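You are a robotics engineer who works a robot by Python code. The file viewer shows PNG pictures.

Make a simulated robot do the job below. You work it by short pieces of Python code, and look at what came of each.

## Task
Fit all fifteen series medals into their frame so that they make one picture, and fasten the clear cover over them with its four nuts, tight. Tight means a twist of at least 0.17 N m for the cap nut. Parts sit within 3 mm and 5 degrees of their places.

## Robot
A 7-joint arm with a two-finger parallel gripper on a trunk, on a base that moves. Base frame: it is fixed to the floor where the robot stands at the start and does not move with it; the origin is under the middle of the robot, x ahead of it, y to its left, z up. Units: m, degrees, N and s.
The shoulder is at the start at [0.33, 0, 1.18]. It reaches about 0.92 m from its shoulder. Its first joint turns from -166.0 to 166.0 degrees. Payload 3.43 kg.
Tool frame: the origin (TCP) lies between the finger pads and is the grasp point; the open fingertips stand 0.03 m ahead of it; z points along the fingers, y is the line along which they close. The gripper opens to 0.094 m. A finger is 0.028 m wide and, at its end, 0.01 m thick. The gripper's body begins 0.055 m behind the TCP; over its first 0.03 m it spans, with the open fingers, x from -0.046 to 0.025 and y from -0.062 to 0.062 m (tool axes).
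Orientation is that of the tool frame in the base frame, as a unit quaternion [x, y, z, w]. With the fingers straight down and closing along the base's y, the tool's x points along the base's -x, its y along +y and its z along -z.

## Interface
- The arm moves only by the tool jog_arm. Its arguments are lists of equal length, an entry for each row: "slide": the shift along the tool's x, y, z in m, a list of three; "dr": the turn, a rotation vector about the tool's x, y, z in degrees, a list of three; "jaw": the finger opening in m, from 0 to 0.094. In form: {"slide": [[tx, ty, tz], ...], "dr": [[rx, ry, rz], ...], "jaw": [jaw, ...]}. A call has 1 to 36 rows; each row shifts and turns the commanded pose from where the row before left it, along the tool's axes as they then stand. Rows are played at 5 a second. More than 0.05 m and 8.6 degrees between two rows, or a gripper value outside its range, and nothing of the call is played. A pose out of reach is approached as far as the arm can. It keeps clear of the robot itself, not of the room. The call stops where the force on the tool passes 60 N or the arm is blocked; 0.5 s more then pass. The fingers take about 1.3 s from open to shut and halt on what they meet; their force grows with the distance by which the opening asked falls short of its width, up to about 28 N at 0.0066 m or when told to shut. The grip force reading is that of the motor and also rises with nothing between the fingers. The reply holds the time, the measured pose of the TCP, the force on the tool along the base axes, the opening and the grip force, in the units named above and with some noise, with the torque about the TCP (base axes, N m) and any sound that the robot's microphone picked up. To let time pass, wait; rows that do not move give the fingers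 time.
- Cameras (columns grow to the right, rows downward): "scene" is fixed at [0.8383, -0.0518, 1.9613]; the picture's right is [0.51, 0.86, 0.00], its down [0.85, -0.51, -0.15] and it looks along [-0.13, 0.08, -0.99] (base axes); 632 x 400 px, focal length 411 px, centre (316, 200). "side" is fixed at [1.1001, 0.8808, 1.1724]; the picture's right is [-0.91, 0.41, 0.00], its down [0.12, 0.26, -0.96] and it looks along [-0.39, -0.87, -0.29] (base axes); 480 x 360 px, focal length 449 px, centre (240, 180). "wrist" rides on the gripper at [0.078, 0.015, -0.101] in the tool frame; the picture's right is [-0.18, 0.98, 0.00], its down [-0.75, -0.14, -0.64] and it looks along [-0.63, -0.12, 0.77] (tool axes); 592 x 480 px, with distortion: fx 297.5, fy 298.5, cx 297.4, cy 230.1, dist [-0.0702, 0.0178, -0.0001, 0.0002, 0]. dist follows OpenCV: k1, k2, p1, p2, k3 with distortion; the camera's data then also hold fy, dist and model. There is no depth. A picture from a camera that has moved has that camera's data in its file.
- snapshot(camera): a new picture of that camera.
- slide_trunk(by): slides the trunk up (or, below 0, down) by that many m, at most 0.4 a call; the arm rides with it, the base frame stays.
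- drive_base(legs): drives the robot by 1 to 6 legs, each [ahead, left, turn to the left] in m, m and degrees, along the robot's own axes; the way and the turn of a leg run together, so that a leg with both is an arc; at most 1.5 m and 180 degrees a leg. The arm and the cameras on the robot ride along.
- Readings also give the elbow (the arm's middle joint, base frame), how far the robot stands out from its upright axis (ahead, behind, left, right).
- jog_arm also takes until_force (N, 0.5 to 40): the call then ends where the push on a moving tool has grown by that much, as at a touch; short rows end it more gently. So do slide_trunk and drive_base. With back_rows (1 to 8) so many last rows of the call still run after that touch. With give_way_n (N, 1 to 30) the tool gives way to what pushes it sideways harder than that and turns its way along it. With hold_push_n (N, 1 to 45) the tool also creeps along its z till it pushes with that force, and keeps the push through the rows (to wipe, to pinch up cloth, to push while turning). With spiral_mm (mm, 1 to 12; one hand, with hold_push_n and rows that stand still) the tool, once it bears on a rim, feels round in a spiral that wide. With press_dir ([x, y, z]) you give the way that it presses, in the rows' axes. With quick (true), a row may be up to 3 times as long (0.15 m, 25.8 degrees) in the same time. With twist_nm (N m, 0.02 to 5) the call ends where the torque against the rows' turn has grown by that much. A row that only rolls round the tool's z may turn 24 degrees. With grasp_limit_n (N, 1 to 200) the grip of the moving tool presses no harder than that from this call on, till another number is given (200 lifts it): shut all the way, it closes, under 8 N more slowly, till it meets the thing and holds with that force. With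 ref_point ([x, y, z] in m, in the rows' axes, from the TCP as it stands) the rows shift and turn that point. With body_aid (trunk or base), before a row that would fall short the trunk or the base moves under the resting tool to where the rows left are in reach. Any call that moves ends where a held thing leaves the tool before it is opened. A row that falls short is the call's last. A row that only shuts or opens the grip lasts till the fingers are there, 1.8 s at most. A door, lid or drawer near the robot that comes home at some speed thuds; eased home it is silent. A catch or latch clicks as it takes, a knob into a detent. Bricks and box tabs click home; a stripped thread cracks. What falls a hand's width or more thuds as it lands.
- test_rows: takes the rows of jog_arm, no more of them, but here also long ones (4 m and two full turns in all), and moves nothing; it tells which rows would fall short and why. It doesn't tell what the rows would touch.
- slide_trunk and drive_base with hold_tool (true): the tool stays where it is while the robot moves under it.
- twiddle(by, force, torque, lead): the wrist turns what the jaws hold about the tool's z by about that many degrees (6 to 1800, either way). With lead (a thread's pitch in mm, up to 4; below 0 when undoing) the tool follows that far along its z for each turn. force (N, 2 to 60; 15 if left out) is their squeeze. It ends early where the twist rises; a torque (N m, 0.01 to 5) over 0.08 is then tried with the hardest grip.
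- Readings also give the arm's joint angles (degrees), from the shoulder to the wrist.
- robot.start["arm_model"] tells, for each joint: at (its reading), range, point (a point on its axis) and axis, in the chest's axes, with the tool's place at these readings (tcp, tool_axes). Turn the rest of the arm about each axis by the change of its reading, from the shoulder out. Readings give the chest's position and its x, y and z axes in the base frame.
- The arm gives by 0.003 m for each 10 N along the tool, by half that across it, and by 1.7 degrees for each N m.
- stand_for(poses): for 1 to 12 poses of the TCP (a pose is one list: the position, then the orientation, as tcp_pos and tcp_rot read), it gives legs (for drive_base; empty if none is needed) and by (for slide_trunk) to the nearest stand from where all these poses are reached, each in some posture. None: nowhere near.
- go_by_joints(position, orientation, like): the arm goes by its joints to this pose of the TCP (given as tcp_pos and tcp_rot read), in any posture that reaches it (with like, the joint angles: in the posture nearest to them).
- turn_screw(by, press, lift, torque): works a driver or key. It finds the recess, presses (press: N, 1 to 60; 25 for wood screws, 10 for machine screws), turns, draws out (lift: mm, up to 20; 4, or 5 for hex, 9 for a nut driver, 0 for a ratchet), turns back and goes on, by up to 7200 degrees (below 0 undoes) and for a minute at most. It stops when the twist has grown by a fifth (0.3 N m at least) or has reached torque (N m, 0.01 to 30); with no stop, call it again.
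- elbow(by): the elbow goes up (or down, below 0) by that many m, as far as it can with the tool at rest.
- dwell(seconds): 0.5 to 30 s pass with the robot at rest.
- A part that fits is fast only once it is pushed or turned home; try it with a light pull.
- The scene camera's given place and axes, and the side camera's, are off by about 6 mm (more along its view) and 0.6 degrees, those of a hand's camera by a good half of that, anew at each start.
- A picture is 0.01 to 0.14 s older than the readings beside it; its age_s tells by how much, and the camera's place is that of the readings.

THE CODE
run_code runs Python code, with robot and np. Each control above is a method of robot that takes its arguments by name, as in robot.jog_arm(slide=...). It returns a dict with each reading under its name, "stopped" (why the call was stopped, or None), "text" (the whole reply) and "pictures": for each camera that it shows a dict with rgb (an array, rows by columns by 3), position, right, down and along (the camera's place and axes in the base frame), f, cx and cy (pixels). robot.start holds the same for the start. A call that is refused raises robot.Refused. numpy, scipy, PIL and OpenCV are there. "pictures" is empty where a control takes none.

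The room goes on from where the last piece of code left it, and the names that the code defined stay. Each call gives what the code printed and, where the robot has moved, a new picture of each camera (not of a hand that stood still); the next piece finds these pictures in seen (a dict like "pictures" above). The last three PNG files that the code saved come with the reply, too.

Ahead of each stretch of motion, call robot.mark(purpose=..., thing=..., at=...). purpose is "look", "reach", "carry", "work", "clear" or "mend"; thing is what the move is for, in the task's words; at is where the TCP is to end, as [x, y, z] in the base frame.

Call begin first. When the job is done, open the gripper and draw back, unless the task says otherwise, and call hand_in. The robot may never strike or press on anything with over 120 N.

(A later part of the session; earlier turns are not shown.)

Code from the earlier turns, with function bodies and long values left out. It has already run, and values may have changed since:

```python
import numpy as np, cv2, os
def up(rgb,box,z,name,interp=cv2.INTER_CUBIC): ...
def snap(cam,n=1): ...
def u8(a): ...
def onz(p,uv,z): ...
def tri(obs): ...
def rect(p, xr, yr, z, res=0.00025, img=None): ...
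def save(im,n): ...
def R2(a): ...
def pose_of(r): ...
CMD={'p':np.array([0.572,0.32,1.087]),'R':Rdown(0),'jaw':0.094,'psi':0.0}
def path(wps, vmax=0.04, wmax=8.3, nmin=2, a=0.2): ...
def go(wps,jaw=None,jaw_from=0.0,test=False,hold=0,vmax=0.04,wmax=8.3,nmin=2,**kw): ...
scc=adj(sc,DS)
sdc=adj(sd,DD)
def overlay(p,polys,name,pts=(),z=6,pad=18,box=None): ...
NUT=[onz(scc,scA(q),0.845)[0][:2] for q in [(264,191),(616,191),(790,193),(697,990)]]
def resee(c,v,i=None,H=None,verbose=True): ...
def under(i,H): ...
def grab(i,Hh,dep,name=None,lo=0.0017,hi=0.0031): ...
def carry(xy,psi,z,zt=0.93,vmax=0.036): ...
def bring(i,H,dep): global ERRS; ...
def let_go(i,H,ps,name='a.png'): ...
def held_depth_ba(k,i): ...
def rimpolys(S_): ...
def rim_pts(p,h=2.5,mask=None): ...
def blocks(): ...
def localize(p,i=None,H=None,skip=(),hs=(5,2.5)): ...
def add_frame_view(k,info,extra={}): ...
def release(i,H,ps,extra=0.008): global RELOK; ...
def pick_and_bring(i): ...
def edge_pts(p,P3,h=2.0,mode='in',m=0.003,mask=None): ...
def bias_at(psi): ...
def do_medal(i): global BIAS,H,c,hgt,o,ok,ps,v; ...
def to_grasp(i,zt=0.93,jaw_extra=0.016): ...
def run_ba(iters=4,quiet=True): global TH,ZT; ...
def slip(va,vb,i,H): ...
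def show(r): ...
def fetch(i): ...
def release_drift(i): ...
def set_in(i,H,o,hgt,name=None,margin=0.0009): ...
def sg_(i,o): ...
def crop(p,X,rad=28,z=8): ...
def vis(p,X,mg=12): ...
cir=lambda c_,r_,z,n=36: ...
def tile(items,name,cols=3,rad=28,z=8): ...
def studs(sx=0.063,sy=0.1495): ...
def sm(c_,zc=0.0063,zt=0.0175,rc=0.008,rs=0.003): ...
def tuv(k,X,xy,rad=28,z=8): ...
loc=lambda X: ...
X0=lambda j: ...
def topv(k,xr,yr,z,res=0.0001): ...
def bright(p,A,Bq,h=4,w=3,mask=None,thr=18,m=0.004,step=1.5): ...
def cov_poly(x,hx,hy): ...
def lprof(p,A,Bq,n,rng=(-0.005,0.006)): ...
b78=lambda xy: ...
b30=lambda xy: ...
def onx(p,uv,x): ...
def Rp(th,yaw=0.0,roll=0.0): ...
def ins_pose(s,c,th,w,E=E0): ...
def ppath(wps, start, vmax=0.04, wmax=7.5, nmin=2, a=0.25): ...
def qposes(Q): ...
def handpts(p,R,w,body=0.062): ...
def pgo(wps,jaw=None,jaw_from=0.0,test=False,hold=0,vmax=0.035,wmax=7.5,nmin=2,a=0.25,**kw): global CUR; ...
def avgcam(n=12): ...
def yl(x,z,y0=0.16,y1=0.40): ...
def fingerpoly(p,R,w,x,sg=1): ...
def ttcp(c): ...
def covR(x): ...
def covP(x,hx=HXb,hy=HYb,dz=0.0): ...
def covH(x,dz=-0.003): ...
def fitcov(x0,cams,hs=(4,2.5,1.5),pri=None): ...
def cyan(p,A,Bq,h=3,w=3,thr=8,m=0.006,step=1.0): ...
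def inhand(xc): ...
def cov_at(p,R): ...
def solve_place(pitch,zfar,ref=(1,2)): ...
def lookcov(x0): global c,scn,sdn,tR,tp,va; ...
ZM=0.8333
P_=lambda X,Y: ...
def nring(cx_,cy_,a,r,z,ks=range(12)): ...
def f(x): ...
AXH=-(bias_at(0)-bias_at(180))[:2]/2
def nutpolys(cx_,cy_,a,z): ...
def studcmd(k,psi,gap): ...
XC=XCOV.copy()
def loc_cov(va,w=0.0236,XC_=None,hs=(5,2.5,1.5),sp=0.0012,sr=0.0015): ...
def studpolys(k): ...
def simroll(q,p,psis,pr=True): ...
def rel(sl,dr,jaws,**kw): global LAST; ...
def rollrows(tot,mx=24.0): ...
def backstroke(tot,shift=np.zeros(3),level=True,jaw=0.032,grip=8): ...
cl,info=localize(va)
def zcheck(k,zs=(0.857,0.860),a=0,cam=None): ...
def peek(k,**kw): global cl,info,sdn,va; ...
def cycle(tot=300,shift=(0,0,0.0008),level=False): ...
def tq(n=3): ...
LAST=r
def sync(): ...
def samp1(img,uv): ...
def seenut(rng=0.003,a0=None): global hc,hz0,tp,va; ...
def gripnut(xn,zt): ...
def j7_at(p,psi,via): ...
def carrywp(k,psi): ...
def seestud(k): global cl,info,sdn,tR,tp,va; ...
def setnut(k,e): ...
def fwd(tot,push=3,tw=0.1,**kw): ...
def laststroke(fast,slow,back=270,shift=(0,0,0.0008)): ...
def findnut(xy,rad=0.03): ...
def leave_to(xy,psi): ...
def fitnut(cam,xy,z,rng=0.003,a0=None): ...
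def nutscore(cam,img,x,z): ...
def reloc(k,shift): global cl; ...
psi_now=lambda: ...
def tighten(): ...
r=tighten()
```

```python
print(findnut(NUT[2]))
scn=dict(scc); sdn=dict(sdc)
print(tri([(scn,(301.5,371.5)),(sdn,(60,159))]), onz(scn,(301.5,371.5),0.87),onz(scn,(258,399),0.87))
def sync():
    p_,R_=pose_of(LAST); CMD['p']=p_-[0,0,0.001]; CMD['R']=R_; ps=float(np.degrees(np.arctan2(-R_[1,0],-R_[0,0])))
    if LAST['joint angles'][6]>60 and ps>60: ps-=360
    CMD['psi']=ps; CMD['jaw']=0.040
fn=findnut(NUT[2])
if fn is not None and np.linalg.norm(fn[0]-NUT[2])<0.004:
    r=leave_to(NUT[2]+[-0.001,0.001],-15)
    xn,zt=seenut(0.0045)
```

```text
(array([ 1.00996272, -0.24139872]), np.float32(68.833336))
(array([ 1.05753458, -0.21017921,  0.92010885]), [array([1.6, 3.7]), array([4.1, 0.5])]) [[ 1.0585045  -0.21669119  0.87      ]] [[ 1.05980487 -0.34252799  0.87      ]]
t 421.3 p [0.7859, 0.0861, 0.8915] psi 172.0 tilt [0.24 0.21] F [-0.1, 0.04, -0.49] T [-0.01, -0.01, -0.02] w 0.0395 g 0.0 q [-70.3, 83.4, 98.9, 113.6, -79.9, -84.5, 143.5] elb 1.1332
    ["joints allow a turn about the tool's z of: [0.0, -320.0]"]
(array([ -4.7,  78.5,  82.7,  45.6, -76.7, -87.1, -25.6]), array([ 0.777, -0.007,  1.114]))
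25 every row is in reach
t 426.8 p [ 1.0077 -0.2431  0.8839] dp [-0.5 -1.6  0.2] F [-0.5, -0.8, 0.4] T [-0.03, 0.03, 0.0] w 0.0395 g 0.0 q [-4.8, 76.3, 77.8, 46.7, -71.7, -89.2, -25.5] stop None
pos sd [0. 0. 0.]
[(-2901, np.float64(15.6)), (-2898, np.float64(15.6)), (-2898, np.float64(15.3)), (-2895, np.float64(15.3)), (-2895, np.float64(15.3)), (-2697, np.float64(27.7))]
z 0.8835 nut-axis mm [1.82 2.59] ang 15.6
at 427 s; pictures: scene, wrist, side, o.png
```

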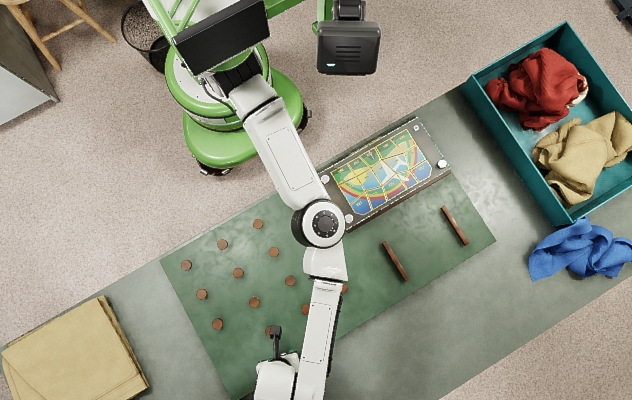

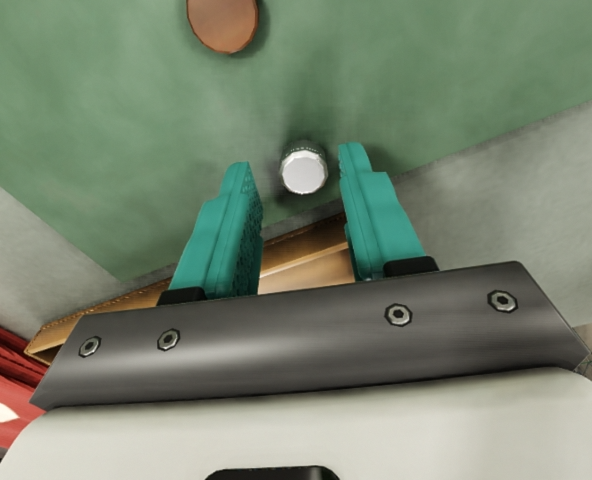

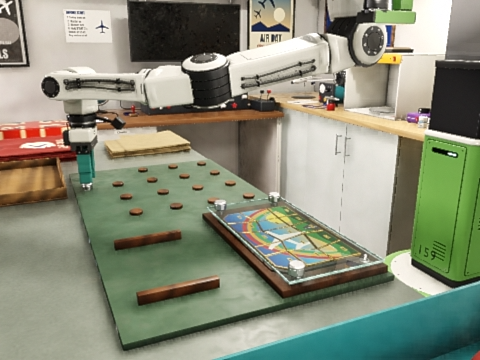

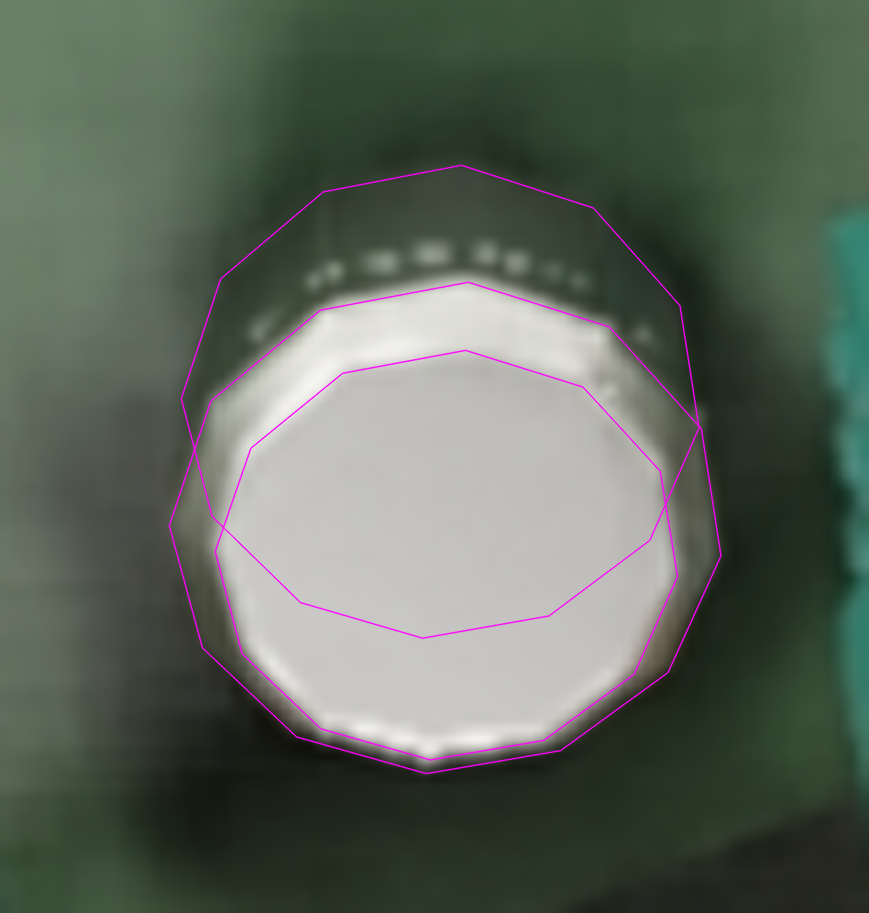

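```python
xn,zt=gripnut(xn,zt); print(CMD['psi'])
NH=np.r_[xn[0],AXH[1]+0.0002]; NZ=ZM-zt; EZ=0.001
def carrywp(k,psi):
    pe=studcmd(k,psi,0.004); p0=CMD['p'].copy(); s0=CMD['psi']
    return [(p0+np.r_[(pe-p0)[:2]*0.005,0.022],s0+(psi-s0)*0.02),(np.r_[p0[:2]*0.8+pe[:2]*0.2,0.926],s0+(psi-s0)*0.22),(np.r_[p0[:2]*0.05+pe[:2]*0.95,0.920],s0+(psi-s0)*0.96),(pe,psi)]
wp=carrywp(0,155); print(j7_at(None,None,wp)); t=go(wp,test=True)
Q=path(wp); print(np.round(Q[::3],3))
```

```text
t 427.7 p [ 1.0102 -0.2417  0.8661] dp [-0.4 -2.2  0.2] F [0.4, -0.1, -0.1] T [-0.01, 0.0, -0.01] w 0.0395 g 0.2 q [-4.3, 75.1, 77.7, 44.7, -70.8, -87.6, -24.6] stop None
t 428.7 p [ 1.0104 -0.2419  0.8656] dp [-0.2 -2.4 -0.3] F [0.04, 0.03, 0.02] T [0.01, 0.0, 0.0] w 0.0234 g 28.4 q [-4.2, 75.0, 77.7, 44.6, -70.8, -87.6, -24.5] stop None
pos sd [0. 0. 0.]
[(-2757, np.float64(15.3))]
z 0.865 nut-axis mm [-1.33  0.36] ang 15.3
-14.375292498814385
(array([-107.1,   59.4,   72. ,  100.2,  -61. , -110.6, -137.8]), array([0.35 , 0.319, 1.005]))
25 every row is in reach
[[ 1.01000e+00 -2.39000e-01  8.72000e-01 -1.36040e+01]
 [ 9.88000e-01 -1.99000e-01  9.12000e-01  2.03700e+00]
 [ 9.34000e-01 -1.03000e-01  9.26000e-01  2.61120e+01]
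 [ 8.85000e-01 -1.70000e-02  9.26000e-01  5.03680e+01]
 [ 8.36000e-01  7.00000e-02  9.25000e-01  7.46240e+01]
 [ 7.86000e-01  1.58000e-01  9.25000e-01  9.88790e+01]
 [ 7.35000e-01  2.49000e-01  9.23000e-01  1.23135e+02]
 [ 6.82000e-01  3.43000e-01  9.20000e-01  1.46335e+02]
 [ 6.60000e-01  3.82000e-01  8.99000e-01  1.55000e+02]]
at 429 s; pictures: scene, wrist, side, o.png
```

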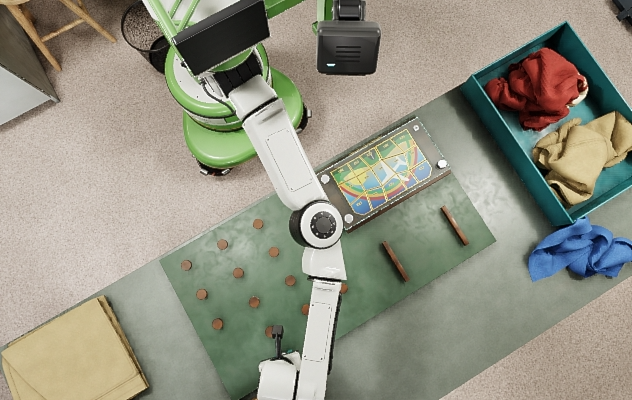

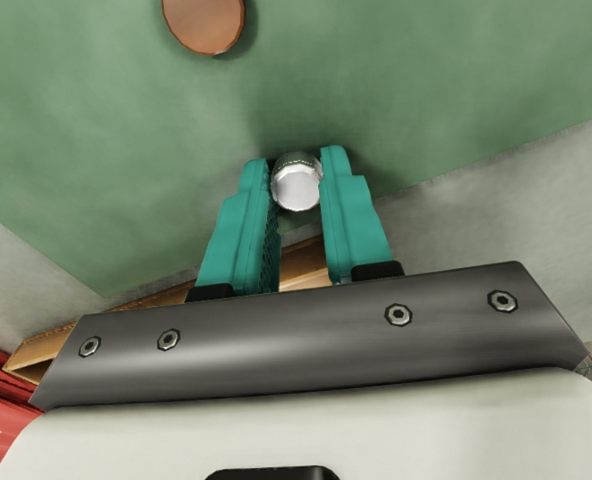

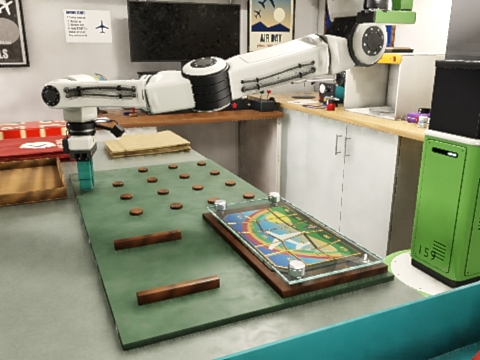

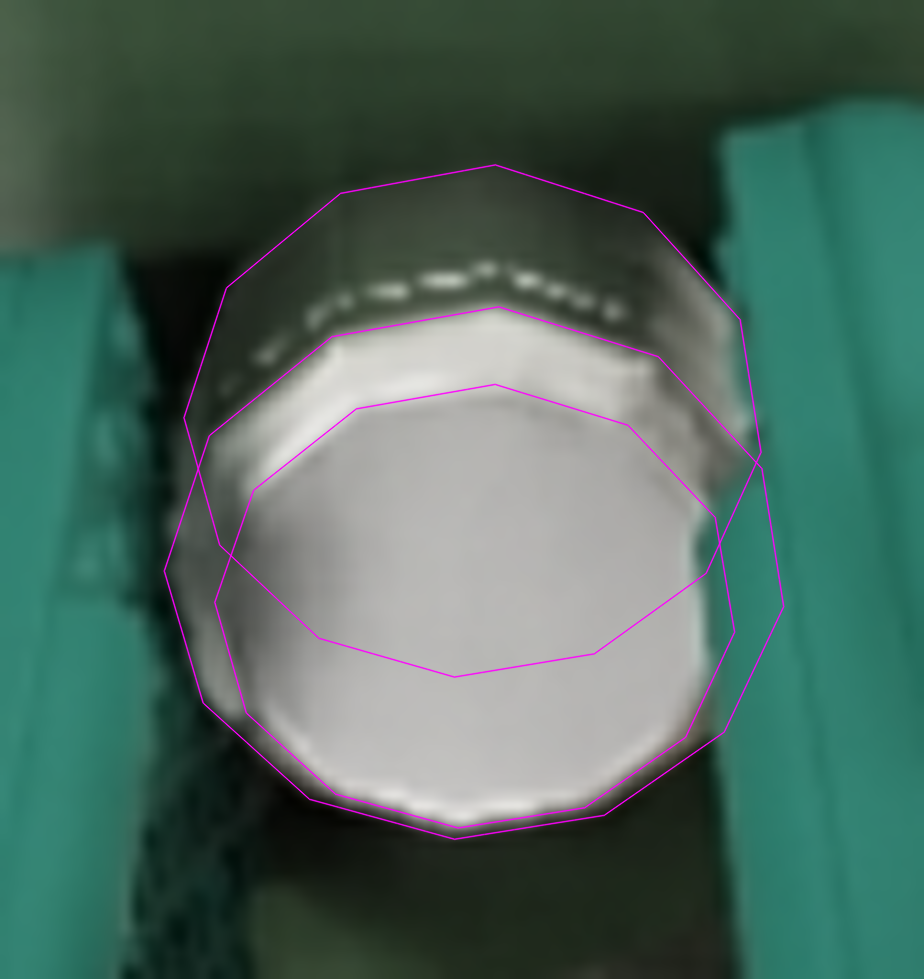

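```python
NH[0]+=0.00015; NZ=ZM-0.8653
wp=carrywp(0,155)
robot.mark(purpose="carry",thing="cap nut",at=[float(v) for v in wp[-1][0]-[0,0,0.008]])
r=go(wp,hold=1); print(np.round(np.degrees(pose_of(r)[1][:2,2]),2),r['elbow']); es=seestud(0)
overlay(cl,[covP(XC)]+studpolys(0)[:2],'o.png',box=(230,100,360,220),z=9);
```

```text
t 434.4 p [0.6589 0.3802 0.899 ] dp [-0.9 -1.9 -0.5] F [0.3, 0.3, -0.3] T [0.02, -0.01, 0.0] w 0.0236 g 27.9 q [-109.1, 71.2, 84.3, 99.7, -72.4, -98.2, -143.5] stop None
[ 0.31 -0.19] [0.3329, 0.3456, 1.0683]
pos sd [0. 0. 0.]
[ 1.36 -0.11  0.94 -0.21 -0.03  0.63] {4: 47, 14: 107, 10: 190}
[(134, -0.0), None, None, (100, -0.02)] [ 0.91  0.13  0.02 -0.17  0.17  0.11]
reading nut-stud [-0.63  0.26  3.59]
medals nut-stud [-1.87 -0.55  2.81]
cover nut-stud [-1.28 -0.42  3.67]
at 434 s; pictures: scene, wrist, side, o.png
```

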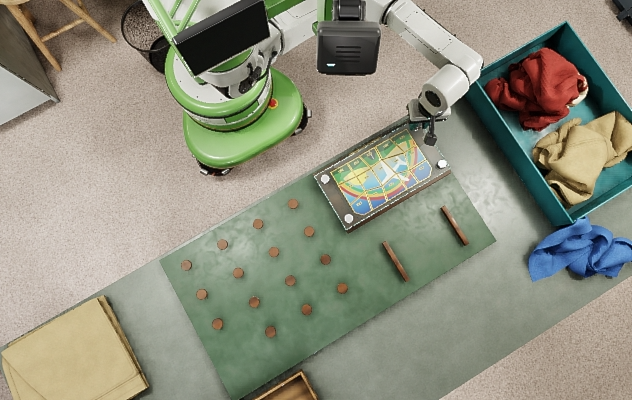

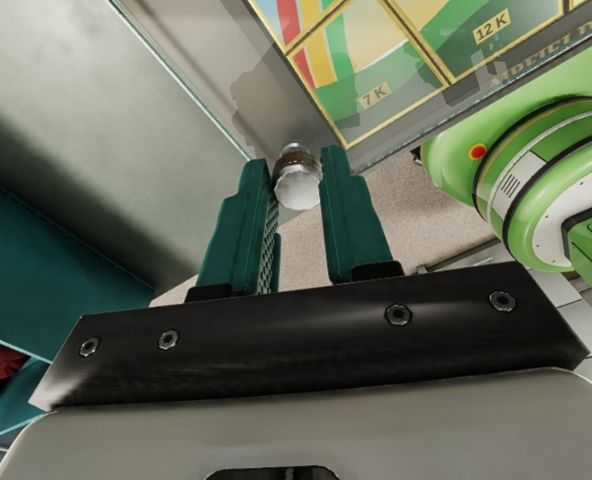

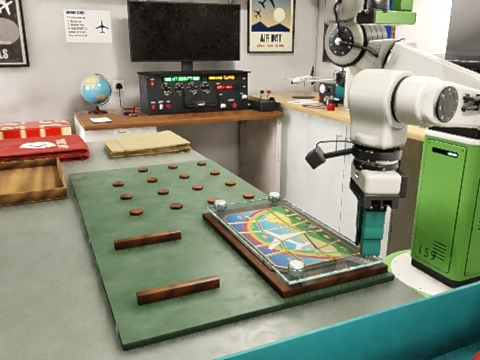

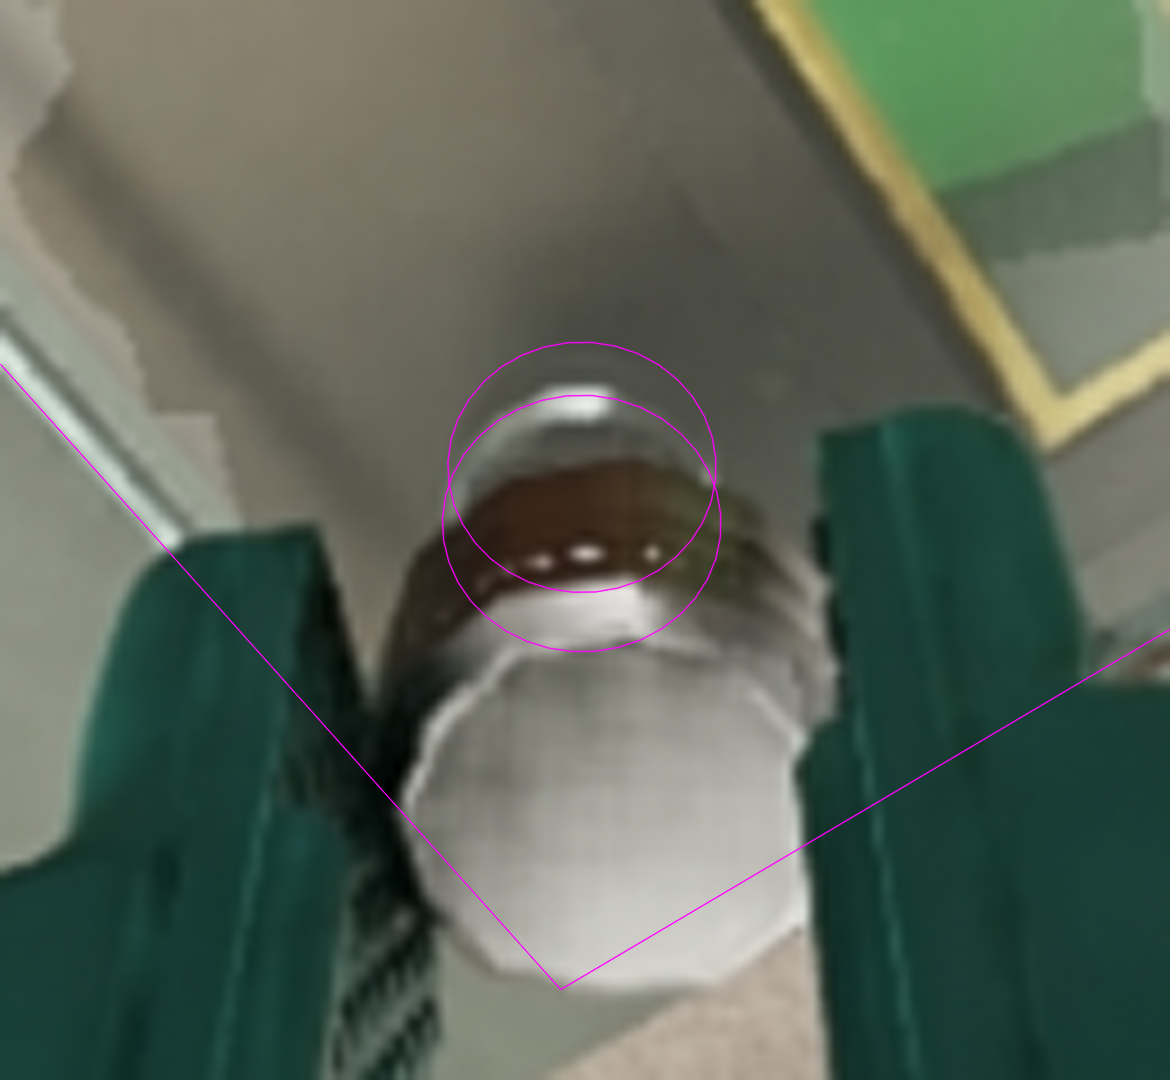

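```python
e=np.array([-0.0016,-0.0005,0.0035]); e[:2]+=0.5*(R2(np.radians(CMD['psi']))@(NH-AXH))
es=setnut(0,e)
overlay(cl,[covP(XC)]+studpolys(0)[:2],'o.png',box=(230,100,360,220),z=9);
```

```text
t 436.0 p [0.6616 0.3817 0.8951] dp [ 0.2 -0.9  7.3] F [0.2, -0.5, 1.6] T [0.05, 0.01, 0.02] w 0.0236 g 28.0 q [-108.6, 70.7, 84.6, 99.1, -71.8, -97.9, -143.5] stop stopped in row 6: the force on the tool changed by as much as was asked; the commanded pose now lies on the row's line, as far along as the tool got
["stopped in row 6: the force on the tool changed by as much as was asked; the commanded pose now lies on the row's line, as far along as the tool got"]
pos sd [0. 0. 0.]
[ 1.93  0.57 -0.61 -0.28  0.58  0.08] {4: 62, 14: 120, 10: 200}
[(141, 0.01), None, None, (130, -0.01)] [ 1.53  0.76  0.04 -0.31  0.91 -1.61]
reading nut-stud [ 2.21  1.13 -3.97]
medals nut-stud [ 0.97 -0.45 -3.1 ]
cover nut-stud [ 0.74  0.2  -3.48]
at 436 s; pictures: scene, wrist, side, o.png
```

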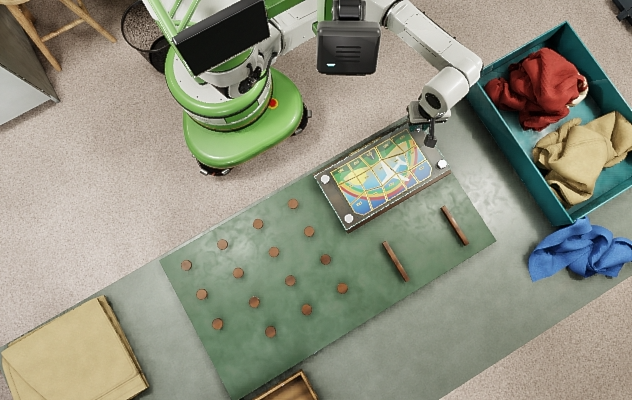

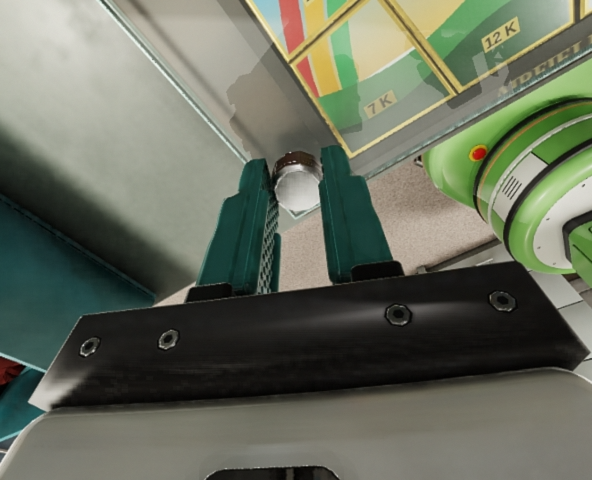

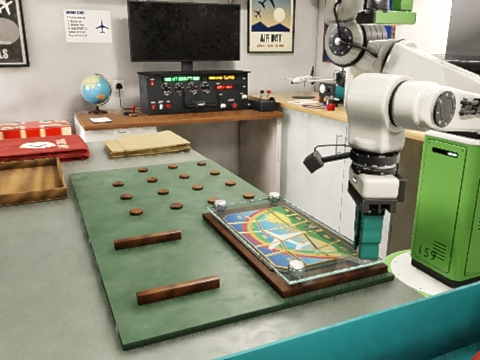

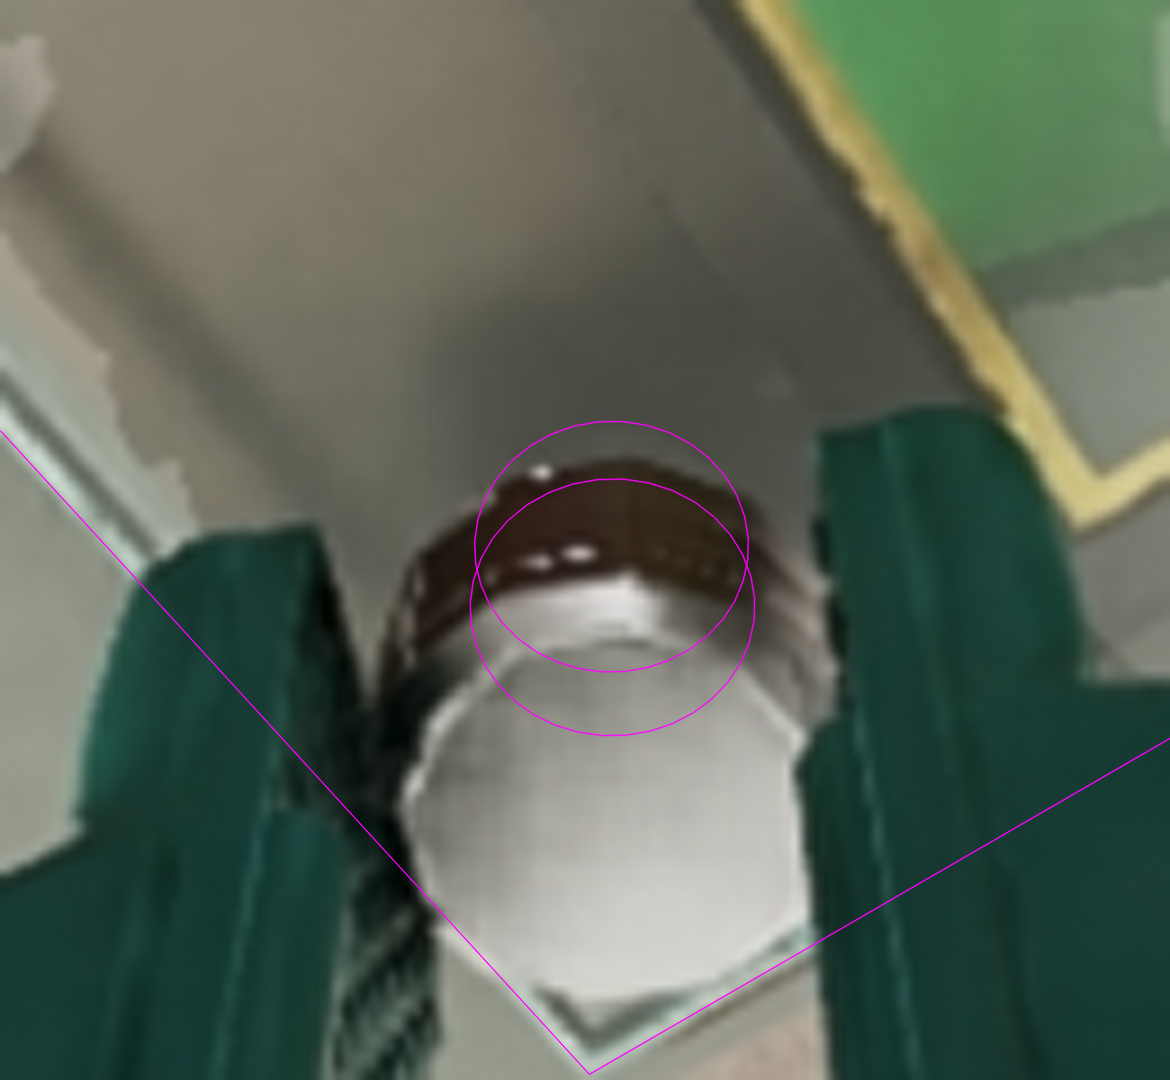

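```python
robot.mark(purpose="work",thing="cap nut",at=[float(v) for v in np.array(LAST['tcp_pos'])-[0,0,0.003]])
print(robot.test_rows(slide=[[0,0,0]]*13,dr=[[0,0,300/13]]*13,jaw=[0.0]*13)['text'])
r=fwd(300,grasp_limit_n=8)
peek(0,zs=(0.859,0.861),a=np.radians(15+psi_now()))
```

```text
every row is in reach
t 439.9 p [0.6627, 0.3815, 0.8928] psi -145.3 tilt [ 0.07 -0.22] F [-1.2, -0.5, 3.4] T [-0.02, 0.03, 0.02] w 0.0237 g 8.9 q [-108.1, 82.1, 95.8, 98.7, -81.4, -85.4, 153.9] elb 1.1292
    ["joints allow a turn about the tool's z of: [20.0, -330.0]"]
pos sd [0. 0. 0.]
[ 0.76  1.23 -0.33 -0.61  0.39 -0.28] {11: 21, 5: 199, 9: 59, 4: 216, 6: 74, 14: 87, 13: 82, 2: 39, 12: 64, 10: 68} [0.66315961 0.38129936 0.89206513]
at 440 s; pictures: scene, wrist, side, o.png
```

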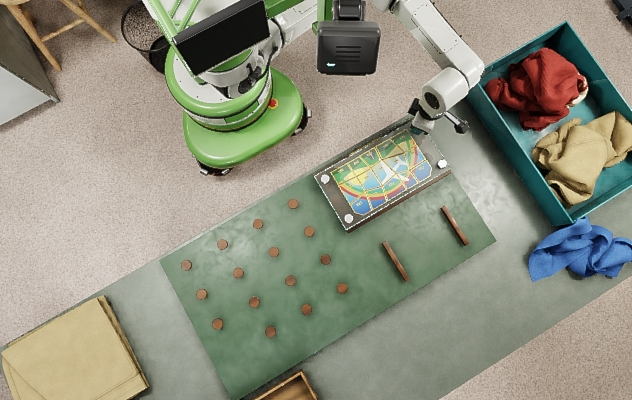

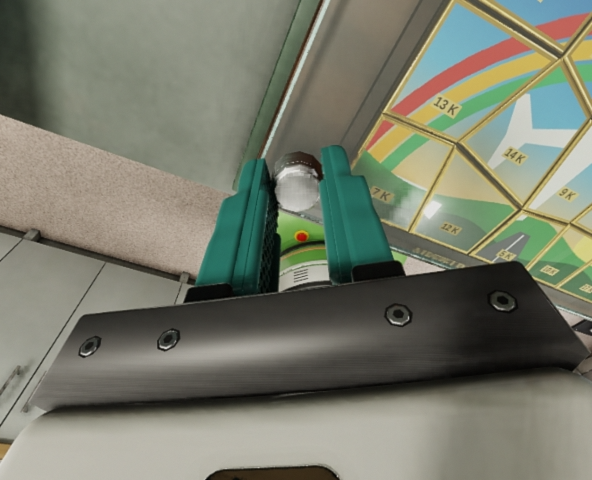

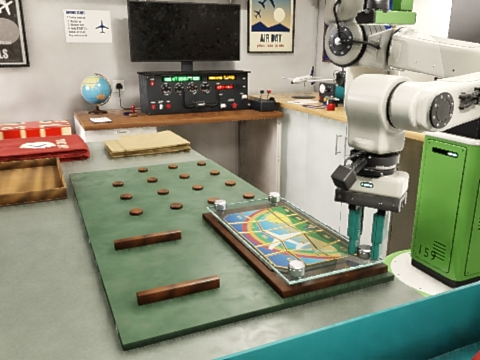

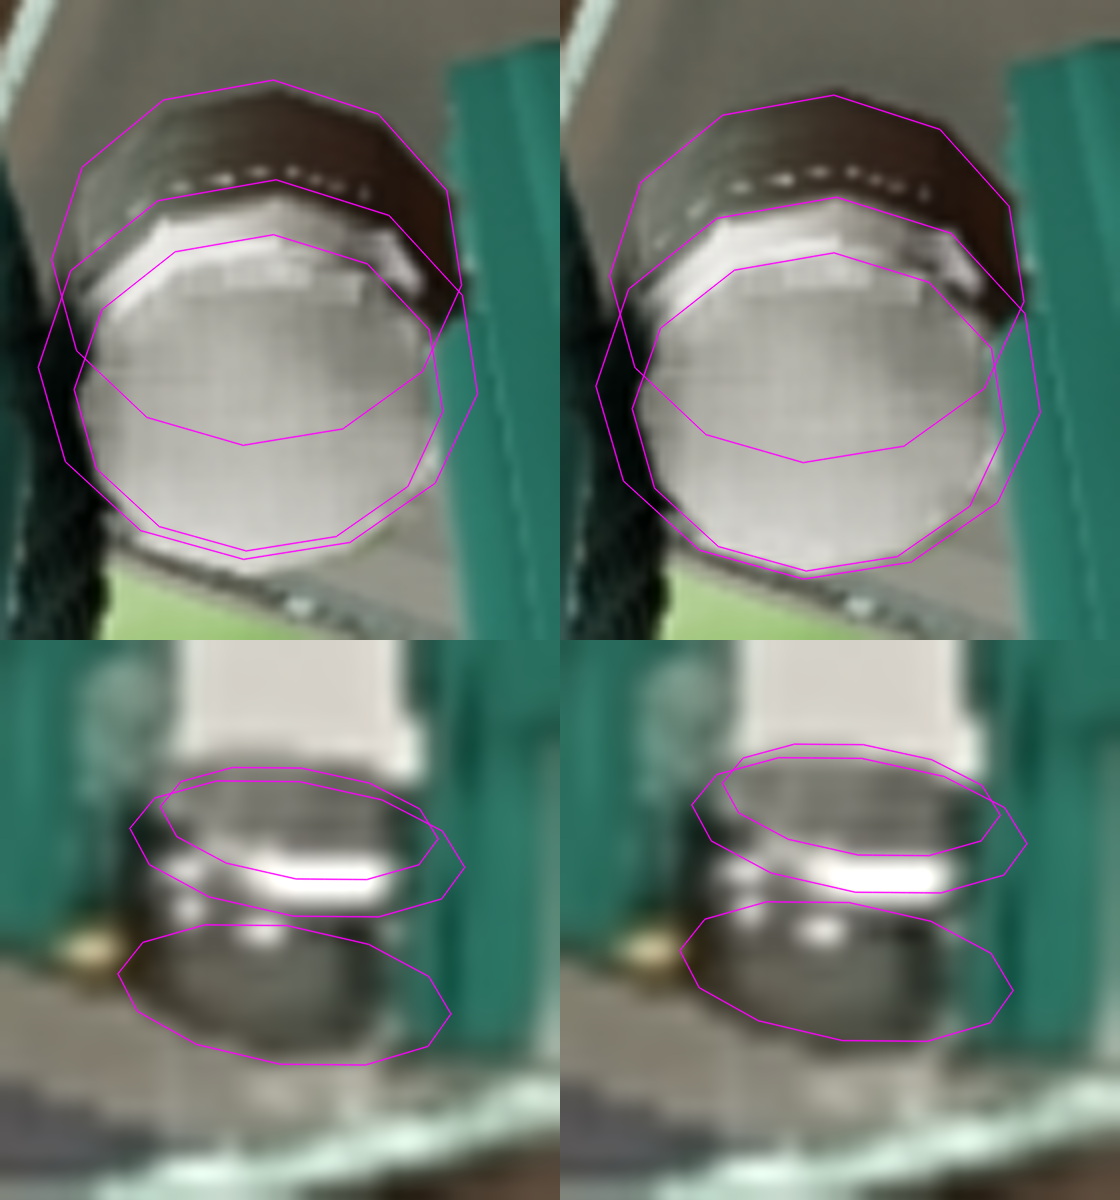

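```python
r=cycle(270,shift=(0,0,0.0015))
if not r['stopped']: r=cycle(270,shift=(0,0,0.0012))
if not r['stopped']: r=laststroke(210,55,shift=(0,0,0.0012))
peek(0,zs=(0.859,0.860),a=np.radians(psi_now()+15))
```

```text
t 444.4 p [0.6629, 0.3816, 0.8929] psi 125.1 tilt [0.16 0.31] F [2.0, 1.9, 0.3] T [0.02, -0.02, 0.0] w 0.024 g 8.1 q [-108.5, 67.7, 81.8, 99.6, -68.7, -100.9, -112.6] elb 1.0489
    ["joints allow a turn about the tool's z of: [290.0, -60.0]"]
t 448.0 p [0.6619, 0.3806, 0.8912] psi -145.3 tilt [0.11 0.03] F [1.4, 2.1, 3.8] T [0.07, -0.07, 0.0] w 0.024 g 7.9 q [-108.2, 80.8, 94.8, 98.7, -80.3, -86.5, 154.0] elb 1.1213
    ["joints allow a turn about the tool's z of: [20.0, -330.0]"]
t 452.5 p [0.6631, 0.3808, 0.8923] psi 124.8 tilt [0.31 0.1 ] F [-0.5, -1.7, 1.1] T [-0.02, 0.07, 0.02] w 0.024 g 8.6 q [-108.6, 67.8, 82.2, 99.5, -69.1, -100.4, -112.3] elb 1.0492
    ["joints allow a turn about the tool's z of: [290.0, -60.0]"]
t 456.1 p [0.6621, 0.3823, 0.8916] psi -145.3 tilt [0.08 0.14] F [0.9, 1.3, 3.1] T [0.08, -0.02, 0.02] w 0.024 g 7.7 q [-108.1, 80.9, 95.0, 98.7, -80.1, -86.3, 153.9] elb 1.1218
    ["joints allow a turn about the tool's z of: [20.0, -330.0]"]
t 461.0 p [0.662, 0.3824, 0.8928] psi 124.8 tilt [0.15 0.05] F [2.0, 2.7, 0.8] T [0.02, -0.02, -0.02] w 0.024 g 7.7 q [-108.5, 67.8, 82.2, 99.5, -68.9, -100.5, -112.4] elb 1.0487
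    ["joints allow a turn about the tool's z of: [290.0, -60.0]"]
t 465.4 p [0.6619, 0.3812, 0.8912] psi -113.6 tilt [0.48 0.31] F [-0.3, 0.1, 0.1] T [0.02, 0.02, -0.1] w 0.024 g 8.2 q [-108.5, 79.7, 93.9, 99.0, -79.1, -87.3, 122.3] elb 1.1146
    ["joints allow a turn about the tool's z of: [50.0, -300.0]", 'stopped in row 17: the torque grew by the amount asked; the commanded pose is now the measured one']
pos sd [0. 0. 0.]
[2.73 1.15 0.29 0.01 0.65 0.3 ] {11: 93, 1: 84, 5: 114, 9: 139, 8: 36, 4: 160, 3: 16, 10: 37} [0.66297284 0.38209696 0.89015397]
at 465 s; pictures: scene, wrist, side, o.png
```

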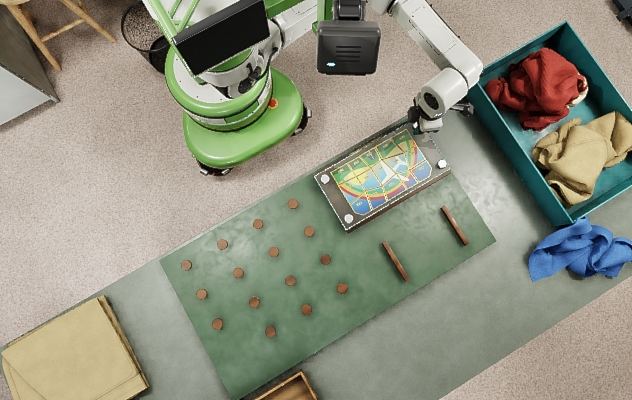

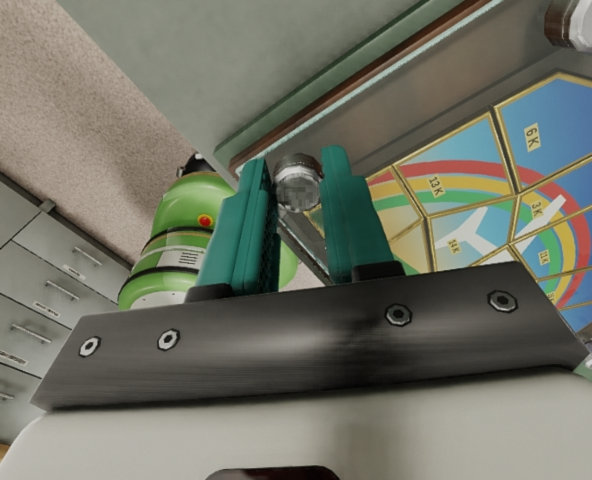

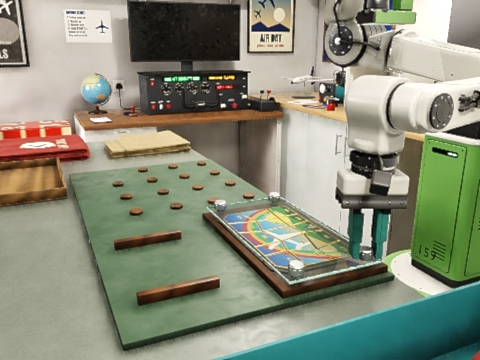

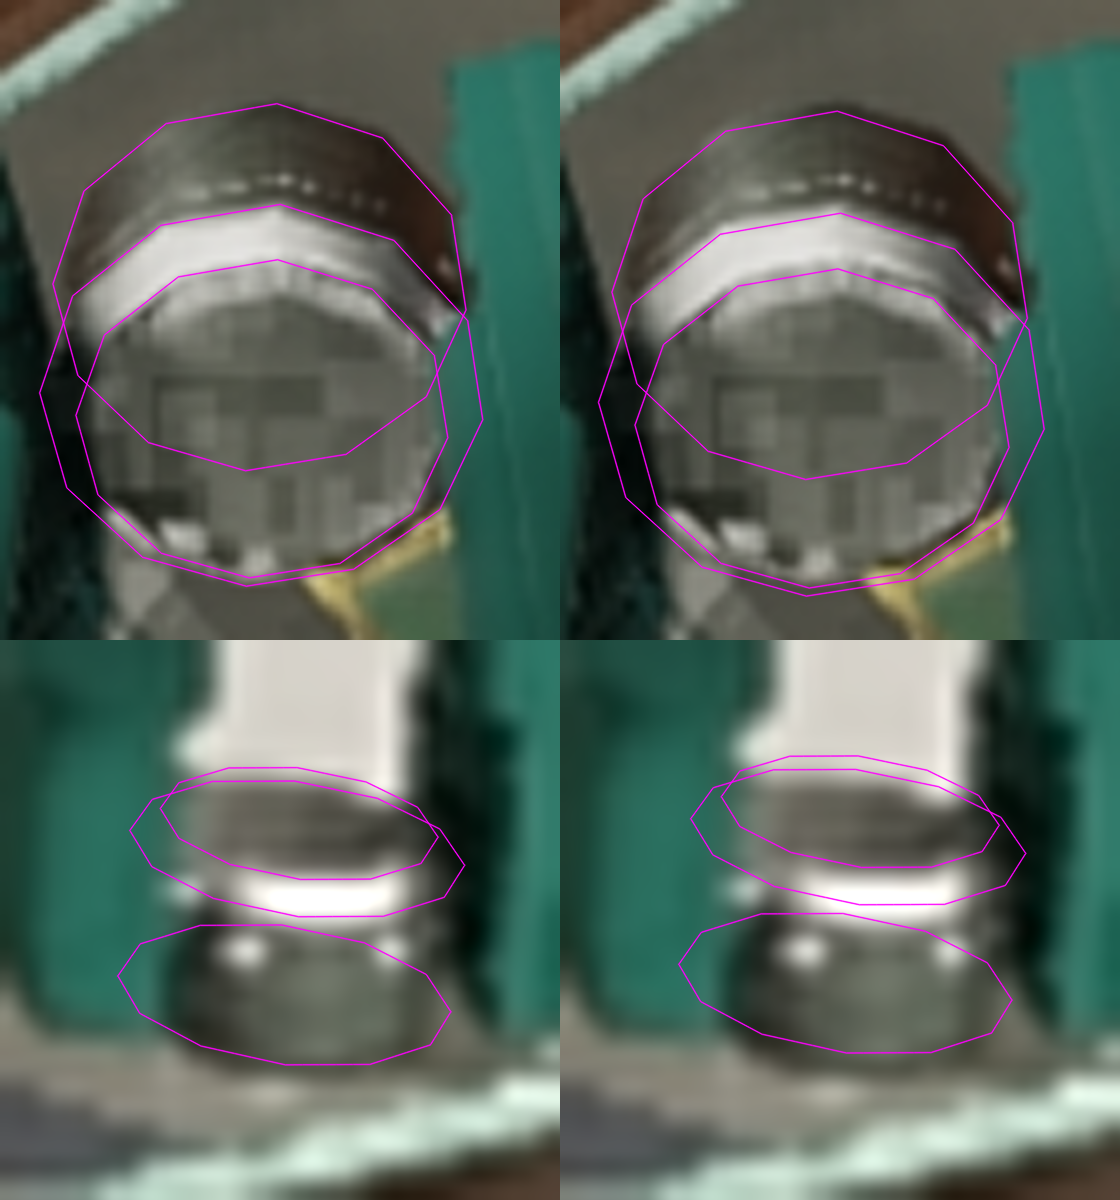

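```python
r=tighten()
```

```text
t 466.7 p [0.662, 0.3812, 0.8912] psi -119.7 tilt [0.45 0.13] F [-0.1, -1.0, 0.4] T [-0.08, -0.04, 0.15] w 0.0236 g 27.0 q [-108.4, 79.9, 94.1, 98.9, -79.3, -87.1, 128.5] elb 1.1193
    ["joints allow a turn about the tool's z of: [40.0, -310.0]"]
t 468.2 p [0.662, 0.3812, 0.8912] psi -126.0 tilt [0.46 0.11] F [-0.2, -1.3, -0.1] T [-0.03, -0.04, 0.22] w 0.0236 g 27.2 q [-108.4, 80.1, 94.3, 98.8, -79.5, -87.0, 134.7] elb 1.1181
    ["joints allow a turn about the tool's z of: [30.0, -320.0]"]
t 468.7 p [0.662, 0.3812, 0.8912] psi -127.6 tilt [0.36 0.05] F [-0.5, -1.8, -0.4] T [-0.01, 0.02, 0.22] w 0.0236 g 27.4 q [-108.3, 80.1, 94.3, 98.7, -79.6, -86.9, 136.4] elb 1.1181
    ["joints allow a turn about the tool's z of: [30.0, -320.0]"]
t 469.4 p [0.6621, 0.3813, 0.8912] psi -129.6 tilt [0.31 0.15] F [-0.5, -1.1, 0.4] T [0.03, 0.0, 0.29] w 0.0236 g 26.9 q [-108.3, 80.2, 94.4, 98.6, -79.7, -86.9, 138.5] elb 1.1184
    ["joints allow a turn about the tool's z of: [30.0, -320.0]"]
at 469 s; pictures: scene, wrist, side
```

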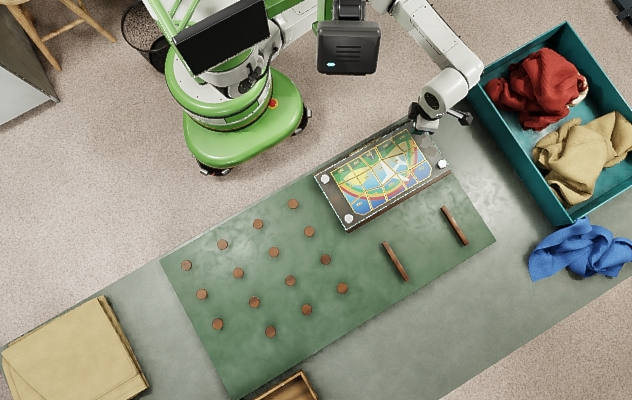

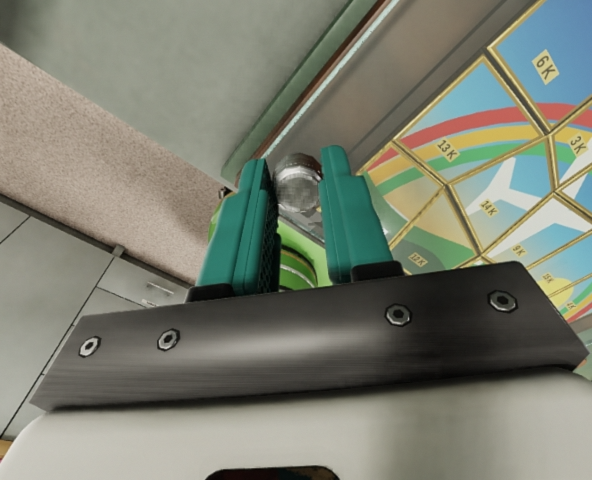

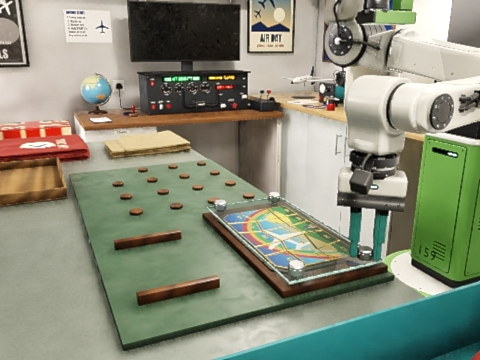

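```python
pe=np.array(LAST['tcp_pos'])+[-0.02,0,0.125]
robot.mark(purpose="clear",thing="cap nut",at=[float(v) for v in pe])
rel([[0,0,0]],[[0,0,0]],[0.042]); sync(); CMD['jaw']=0.042
p0=CMD['p'].copy(); s0=CMD['psi']
wp=[(p0+[0,0,0.03],s0),(pe,s0)]
t=go(wp,test=True,vmax=0.03)
if 'every row' in t['text']:
    r=go(wp,jaw=0.07,jaw_from=0.3,vmax=0.03,hold=1)
va=avgcam(6); va['r']=LAST; up(u8(va['avg']),(0,0,592,480),2.2,'w.png')
s1=snap('scene',10); s2=snap('side',10); scn=dict(scc); scn['avg']=s1['avg']; sdn=dict(sdc); sdn['avg']=s2['avg']
im=rect(scn,(0.61,0.84),(0.04,0.425),0.8526,res=0.0003); save(im,'top.png')
up(u8(s2['avg']),(190,170,410,310),6,'side.png')
xf,_=fitcov(XC,[scn,sdn],hs=(2.2,1.5,1.3))
```

```text
t 470.3 p [0.6625, 0.3821, 0.8919] psi -130.1 tilt [0.57 0.39] F [-0.43, -0.27, -0.76] T [0.03, 0.0, -0.01] w 0.0417 g 0.1 q [-108.4, 80.3, 94.3, 99.1, -79.4, -86.7, 138.8] elb 1.1239
    ["joints allow a turn about the tool's z of: [30.0, -320.0]"]
5 every row is in reach
t 471.8 p [0.6428 0.3819 1.0146] dp [ 0.7  0.6 -1.6] F [0.9, 0.6, 0.1] T [0.0, 0.02, -0.01] w 0.0696 g 0.0 q [-110.9, 90.2, 84.8, 101.8, -91.7, -95.0, 139.1] stop None
pos sd [0. 0. 0.]
[(13, 0.28), (107, 0.03), (57, 0.04), (104, 0.11)]
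[(90, -0.03), (106, -0.0), (24, -0.05), (13, -0.57)]
c [0.7239 0.2327 0.8572] rot deg [-0.2  -0.05  0.03] sd [0.07 0.11 0.09 0.57 1.02 0.58]
hole-stud mm [[-0.5, -0.3], [-0.5, -0.2], [-0.4, -0.2], [-0.4, -0.3]] z [0.8536 0.8538 0.8548 0.8547]
at 472 s; pictures: scene, wrist, side, w.png, top.png, side.png
```

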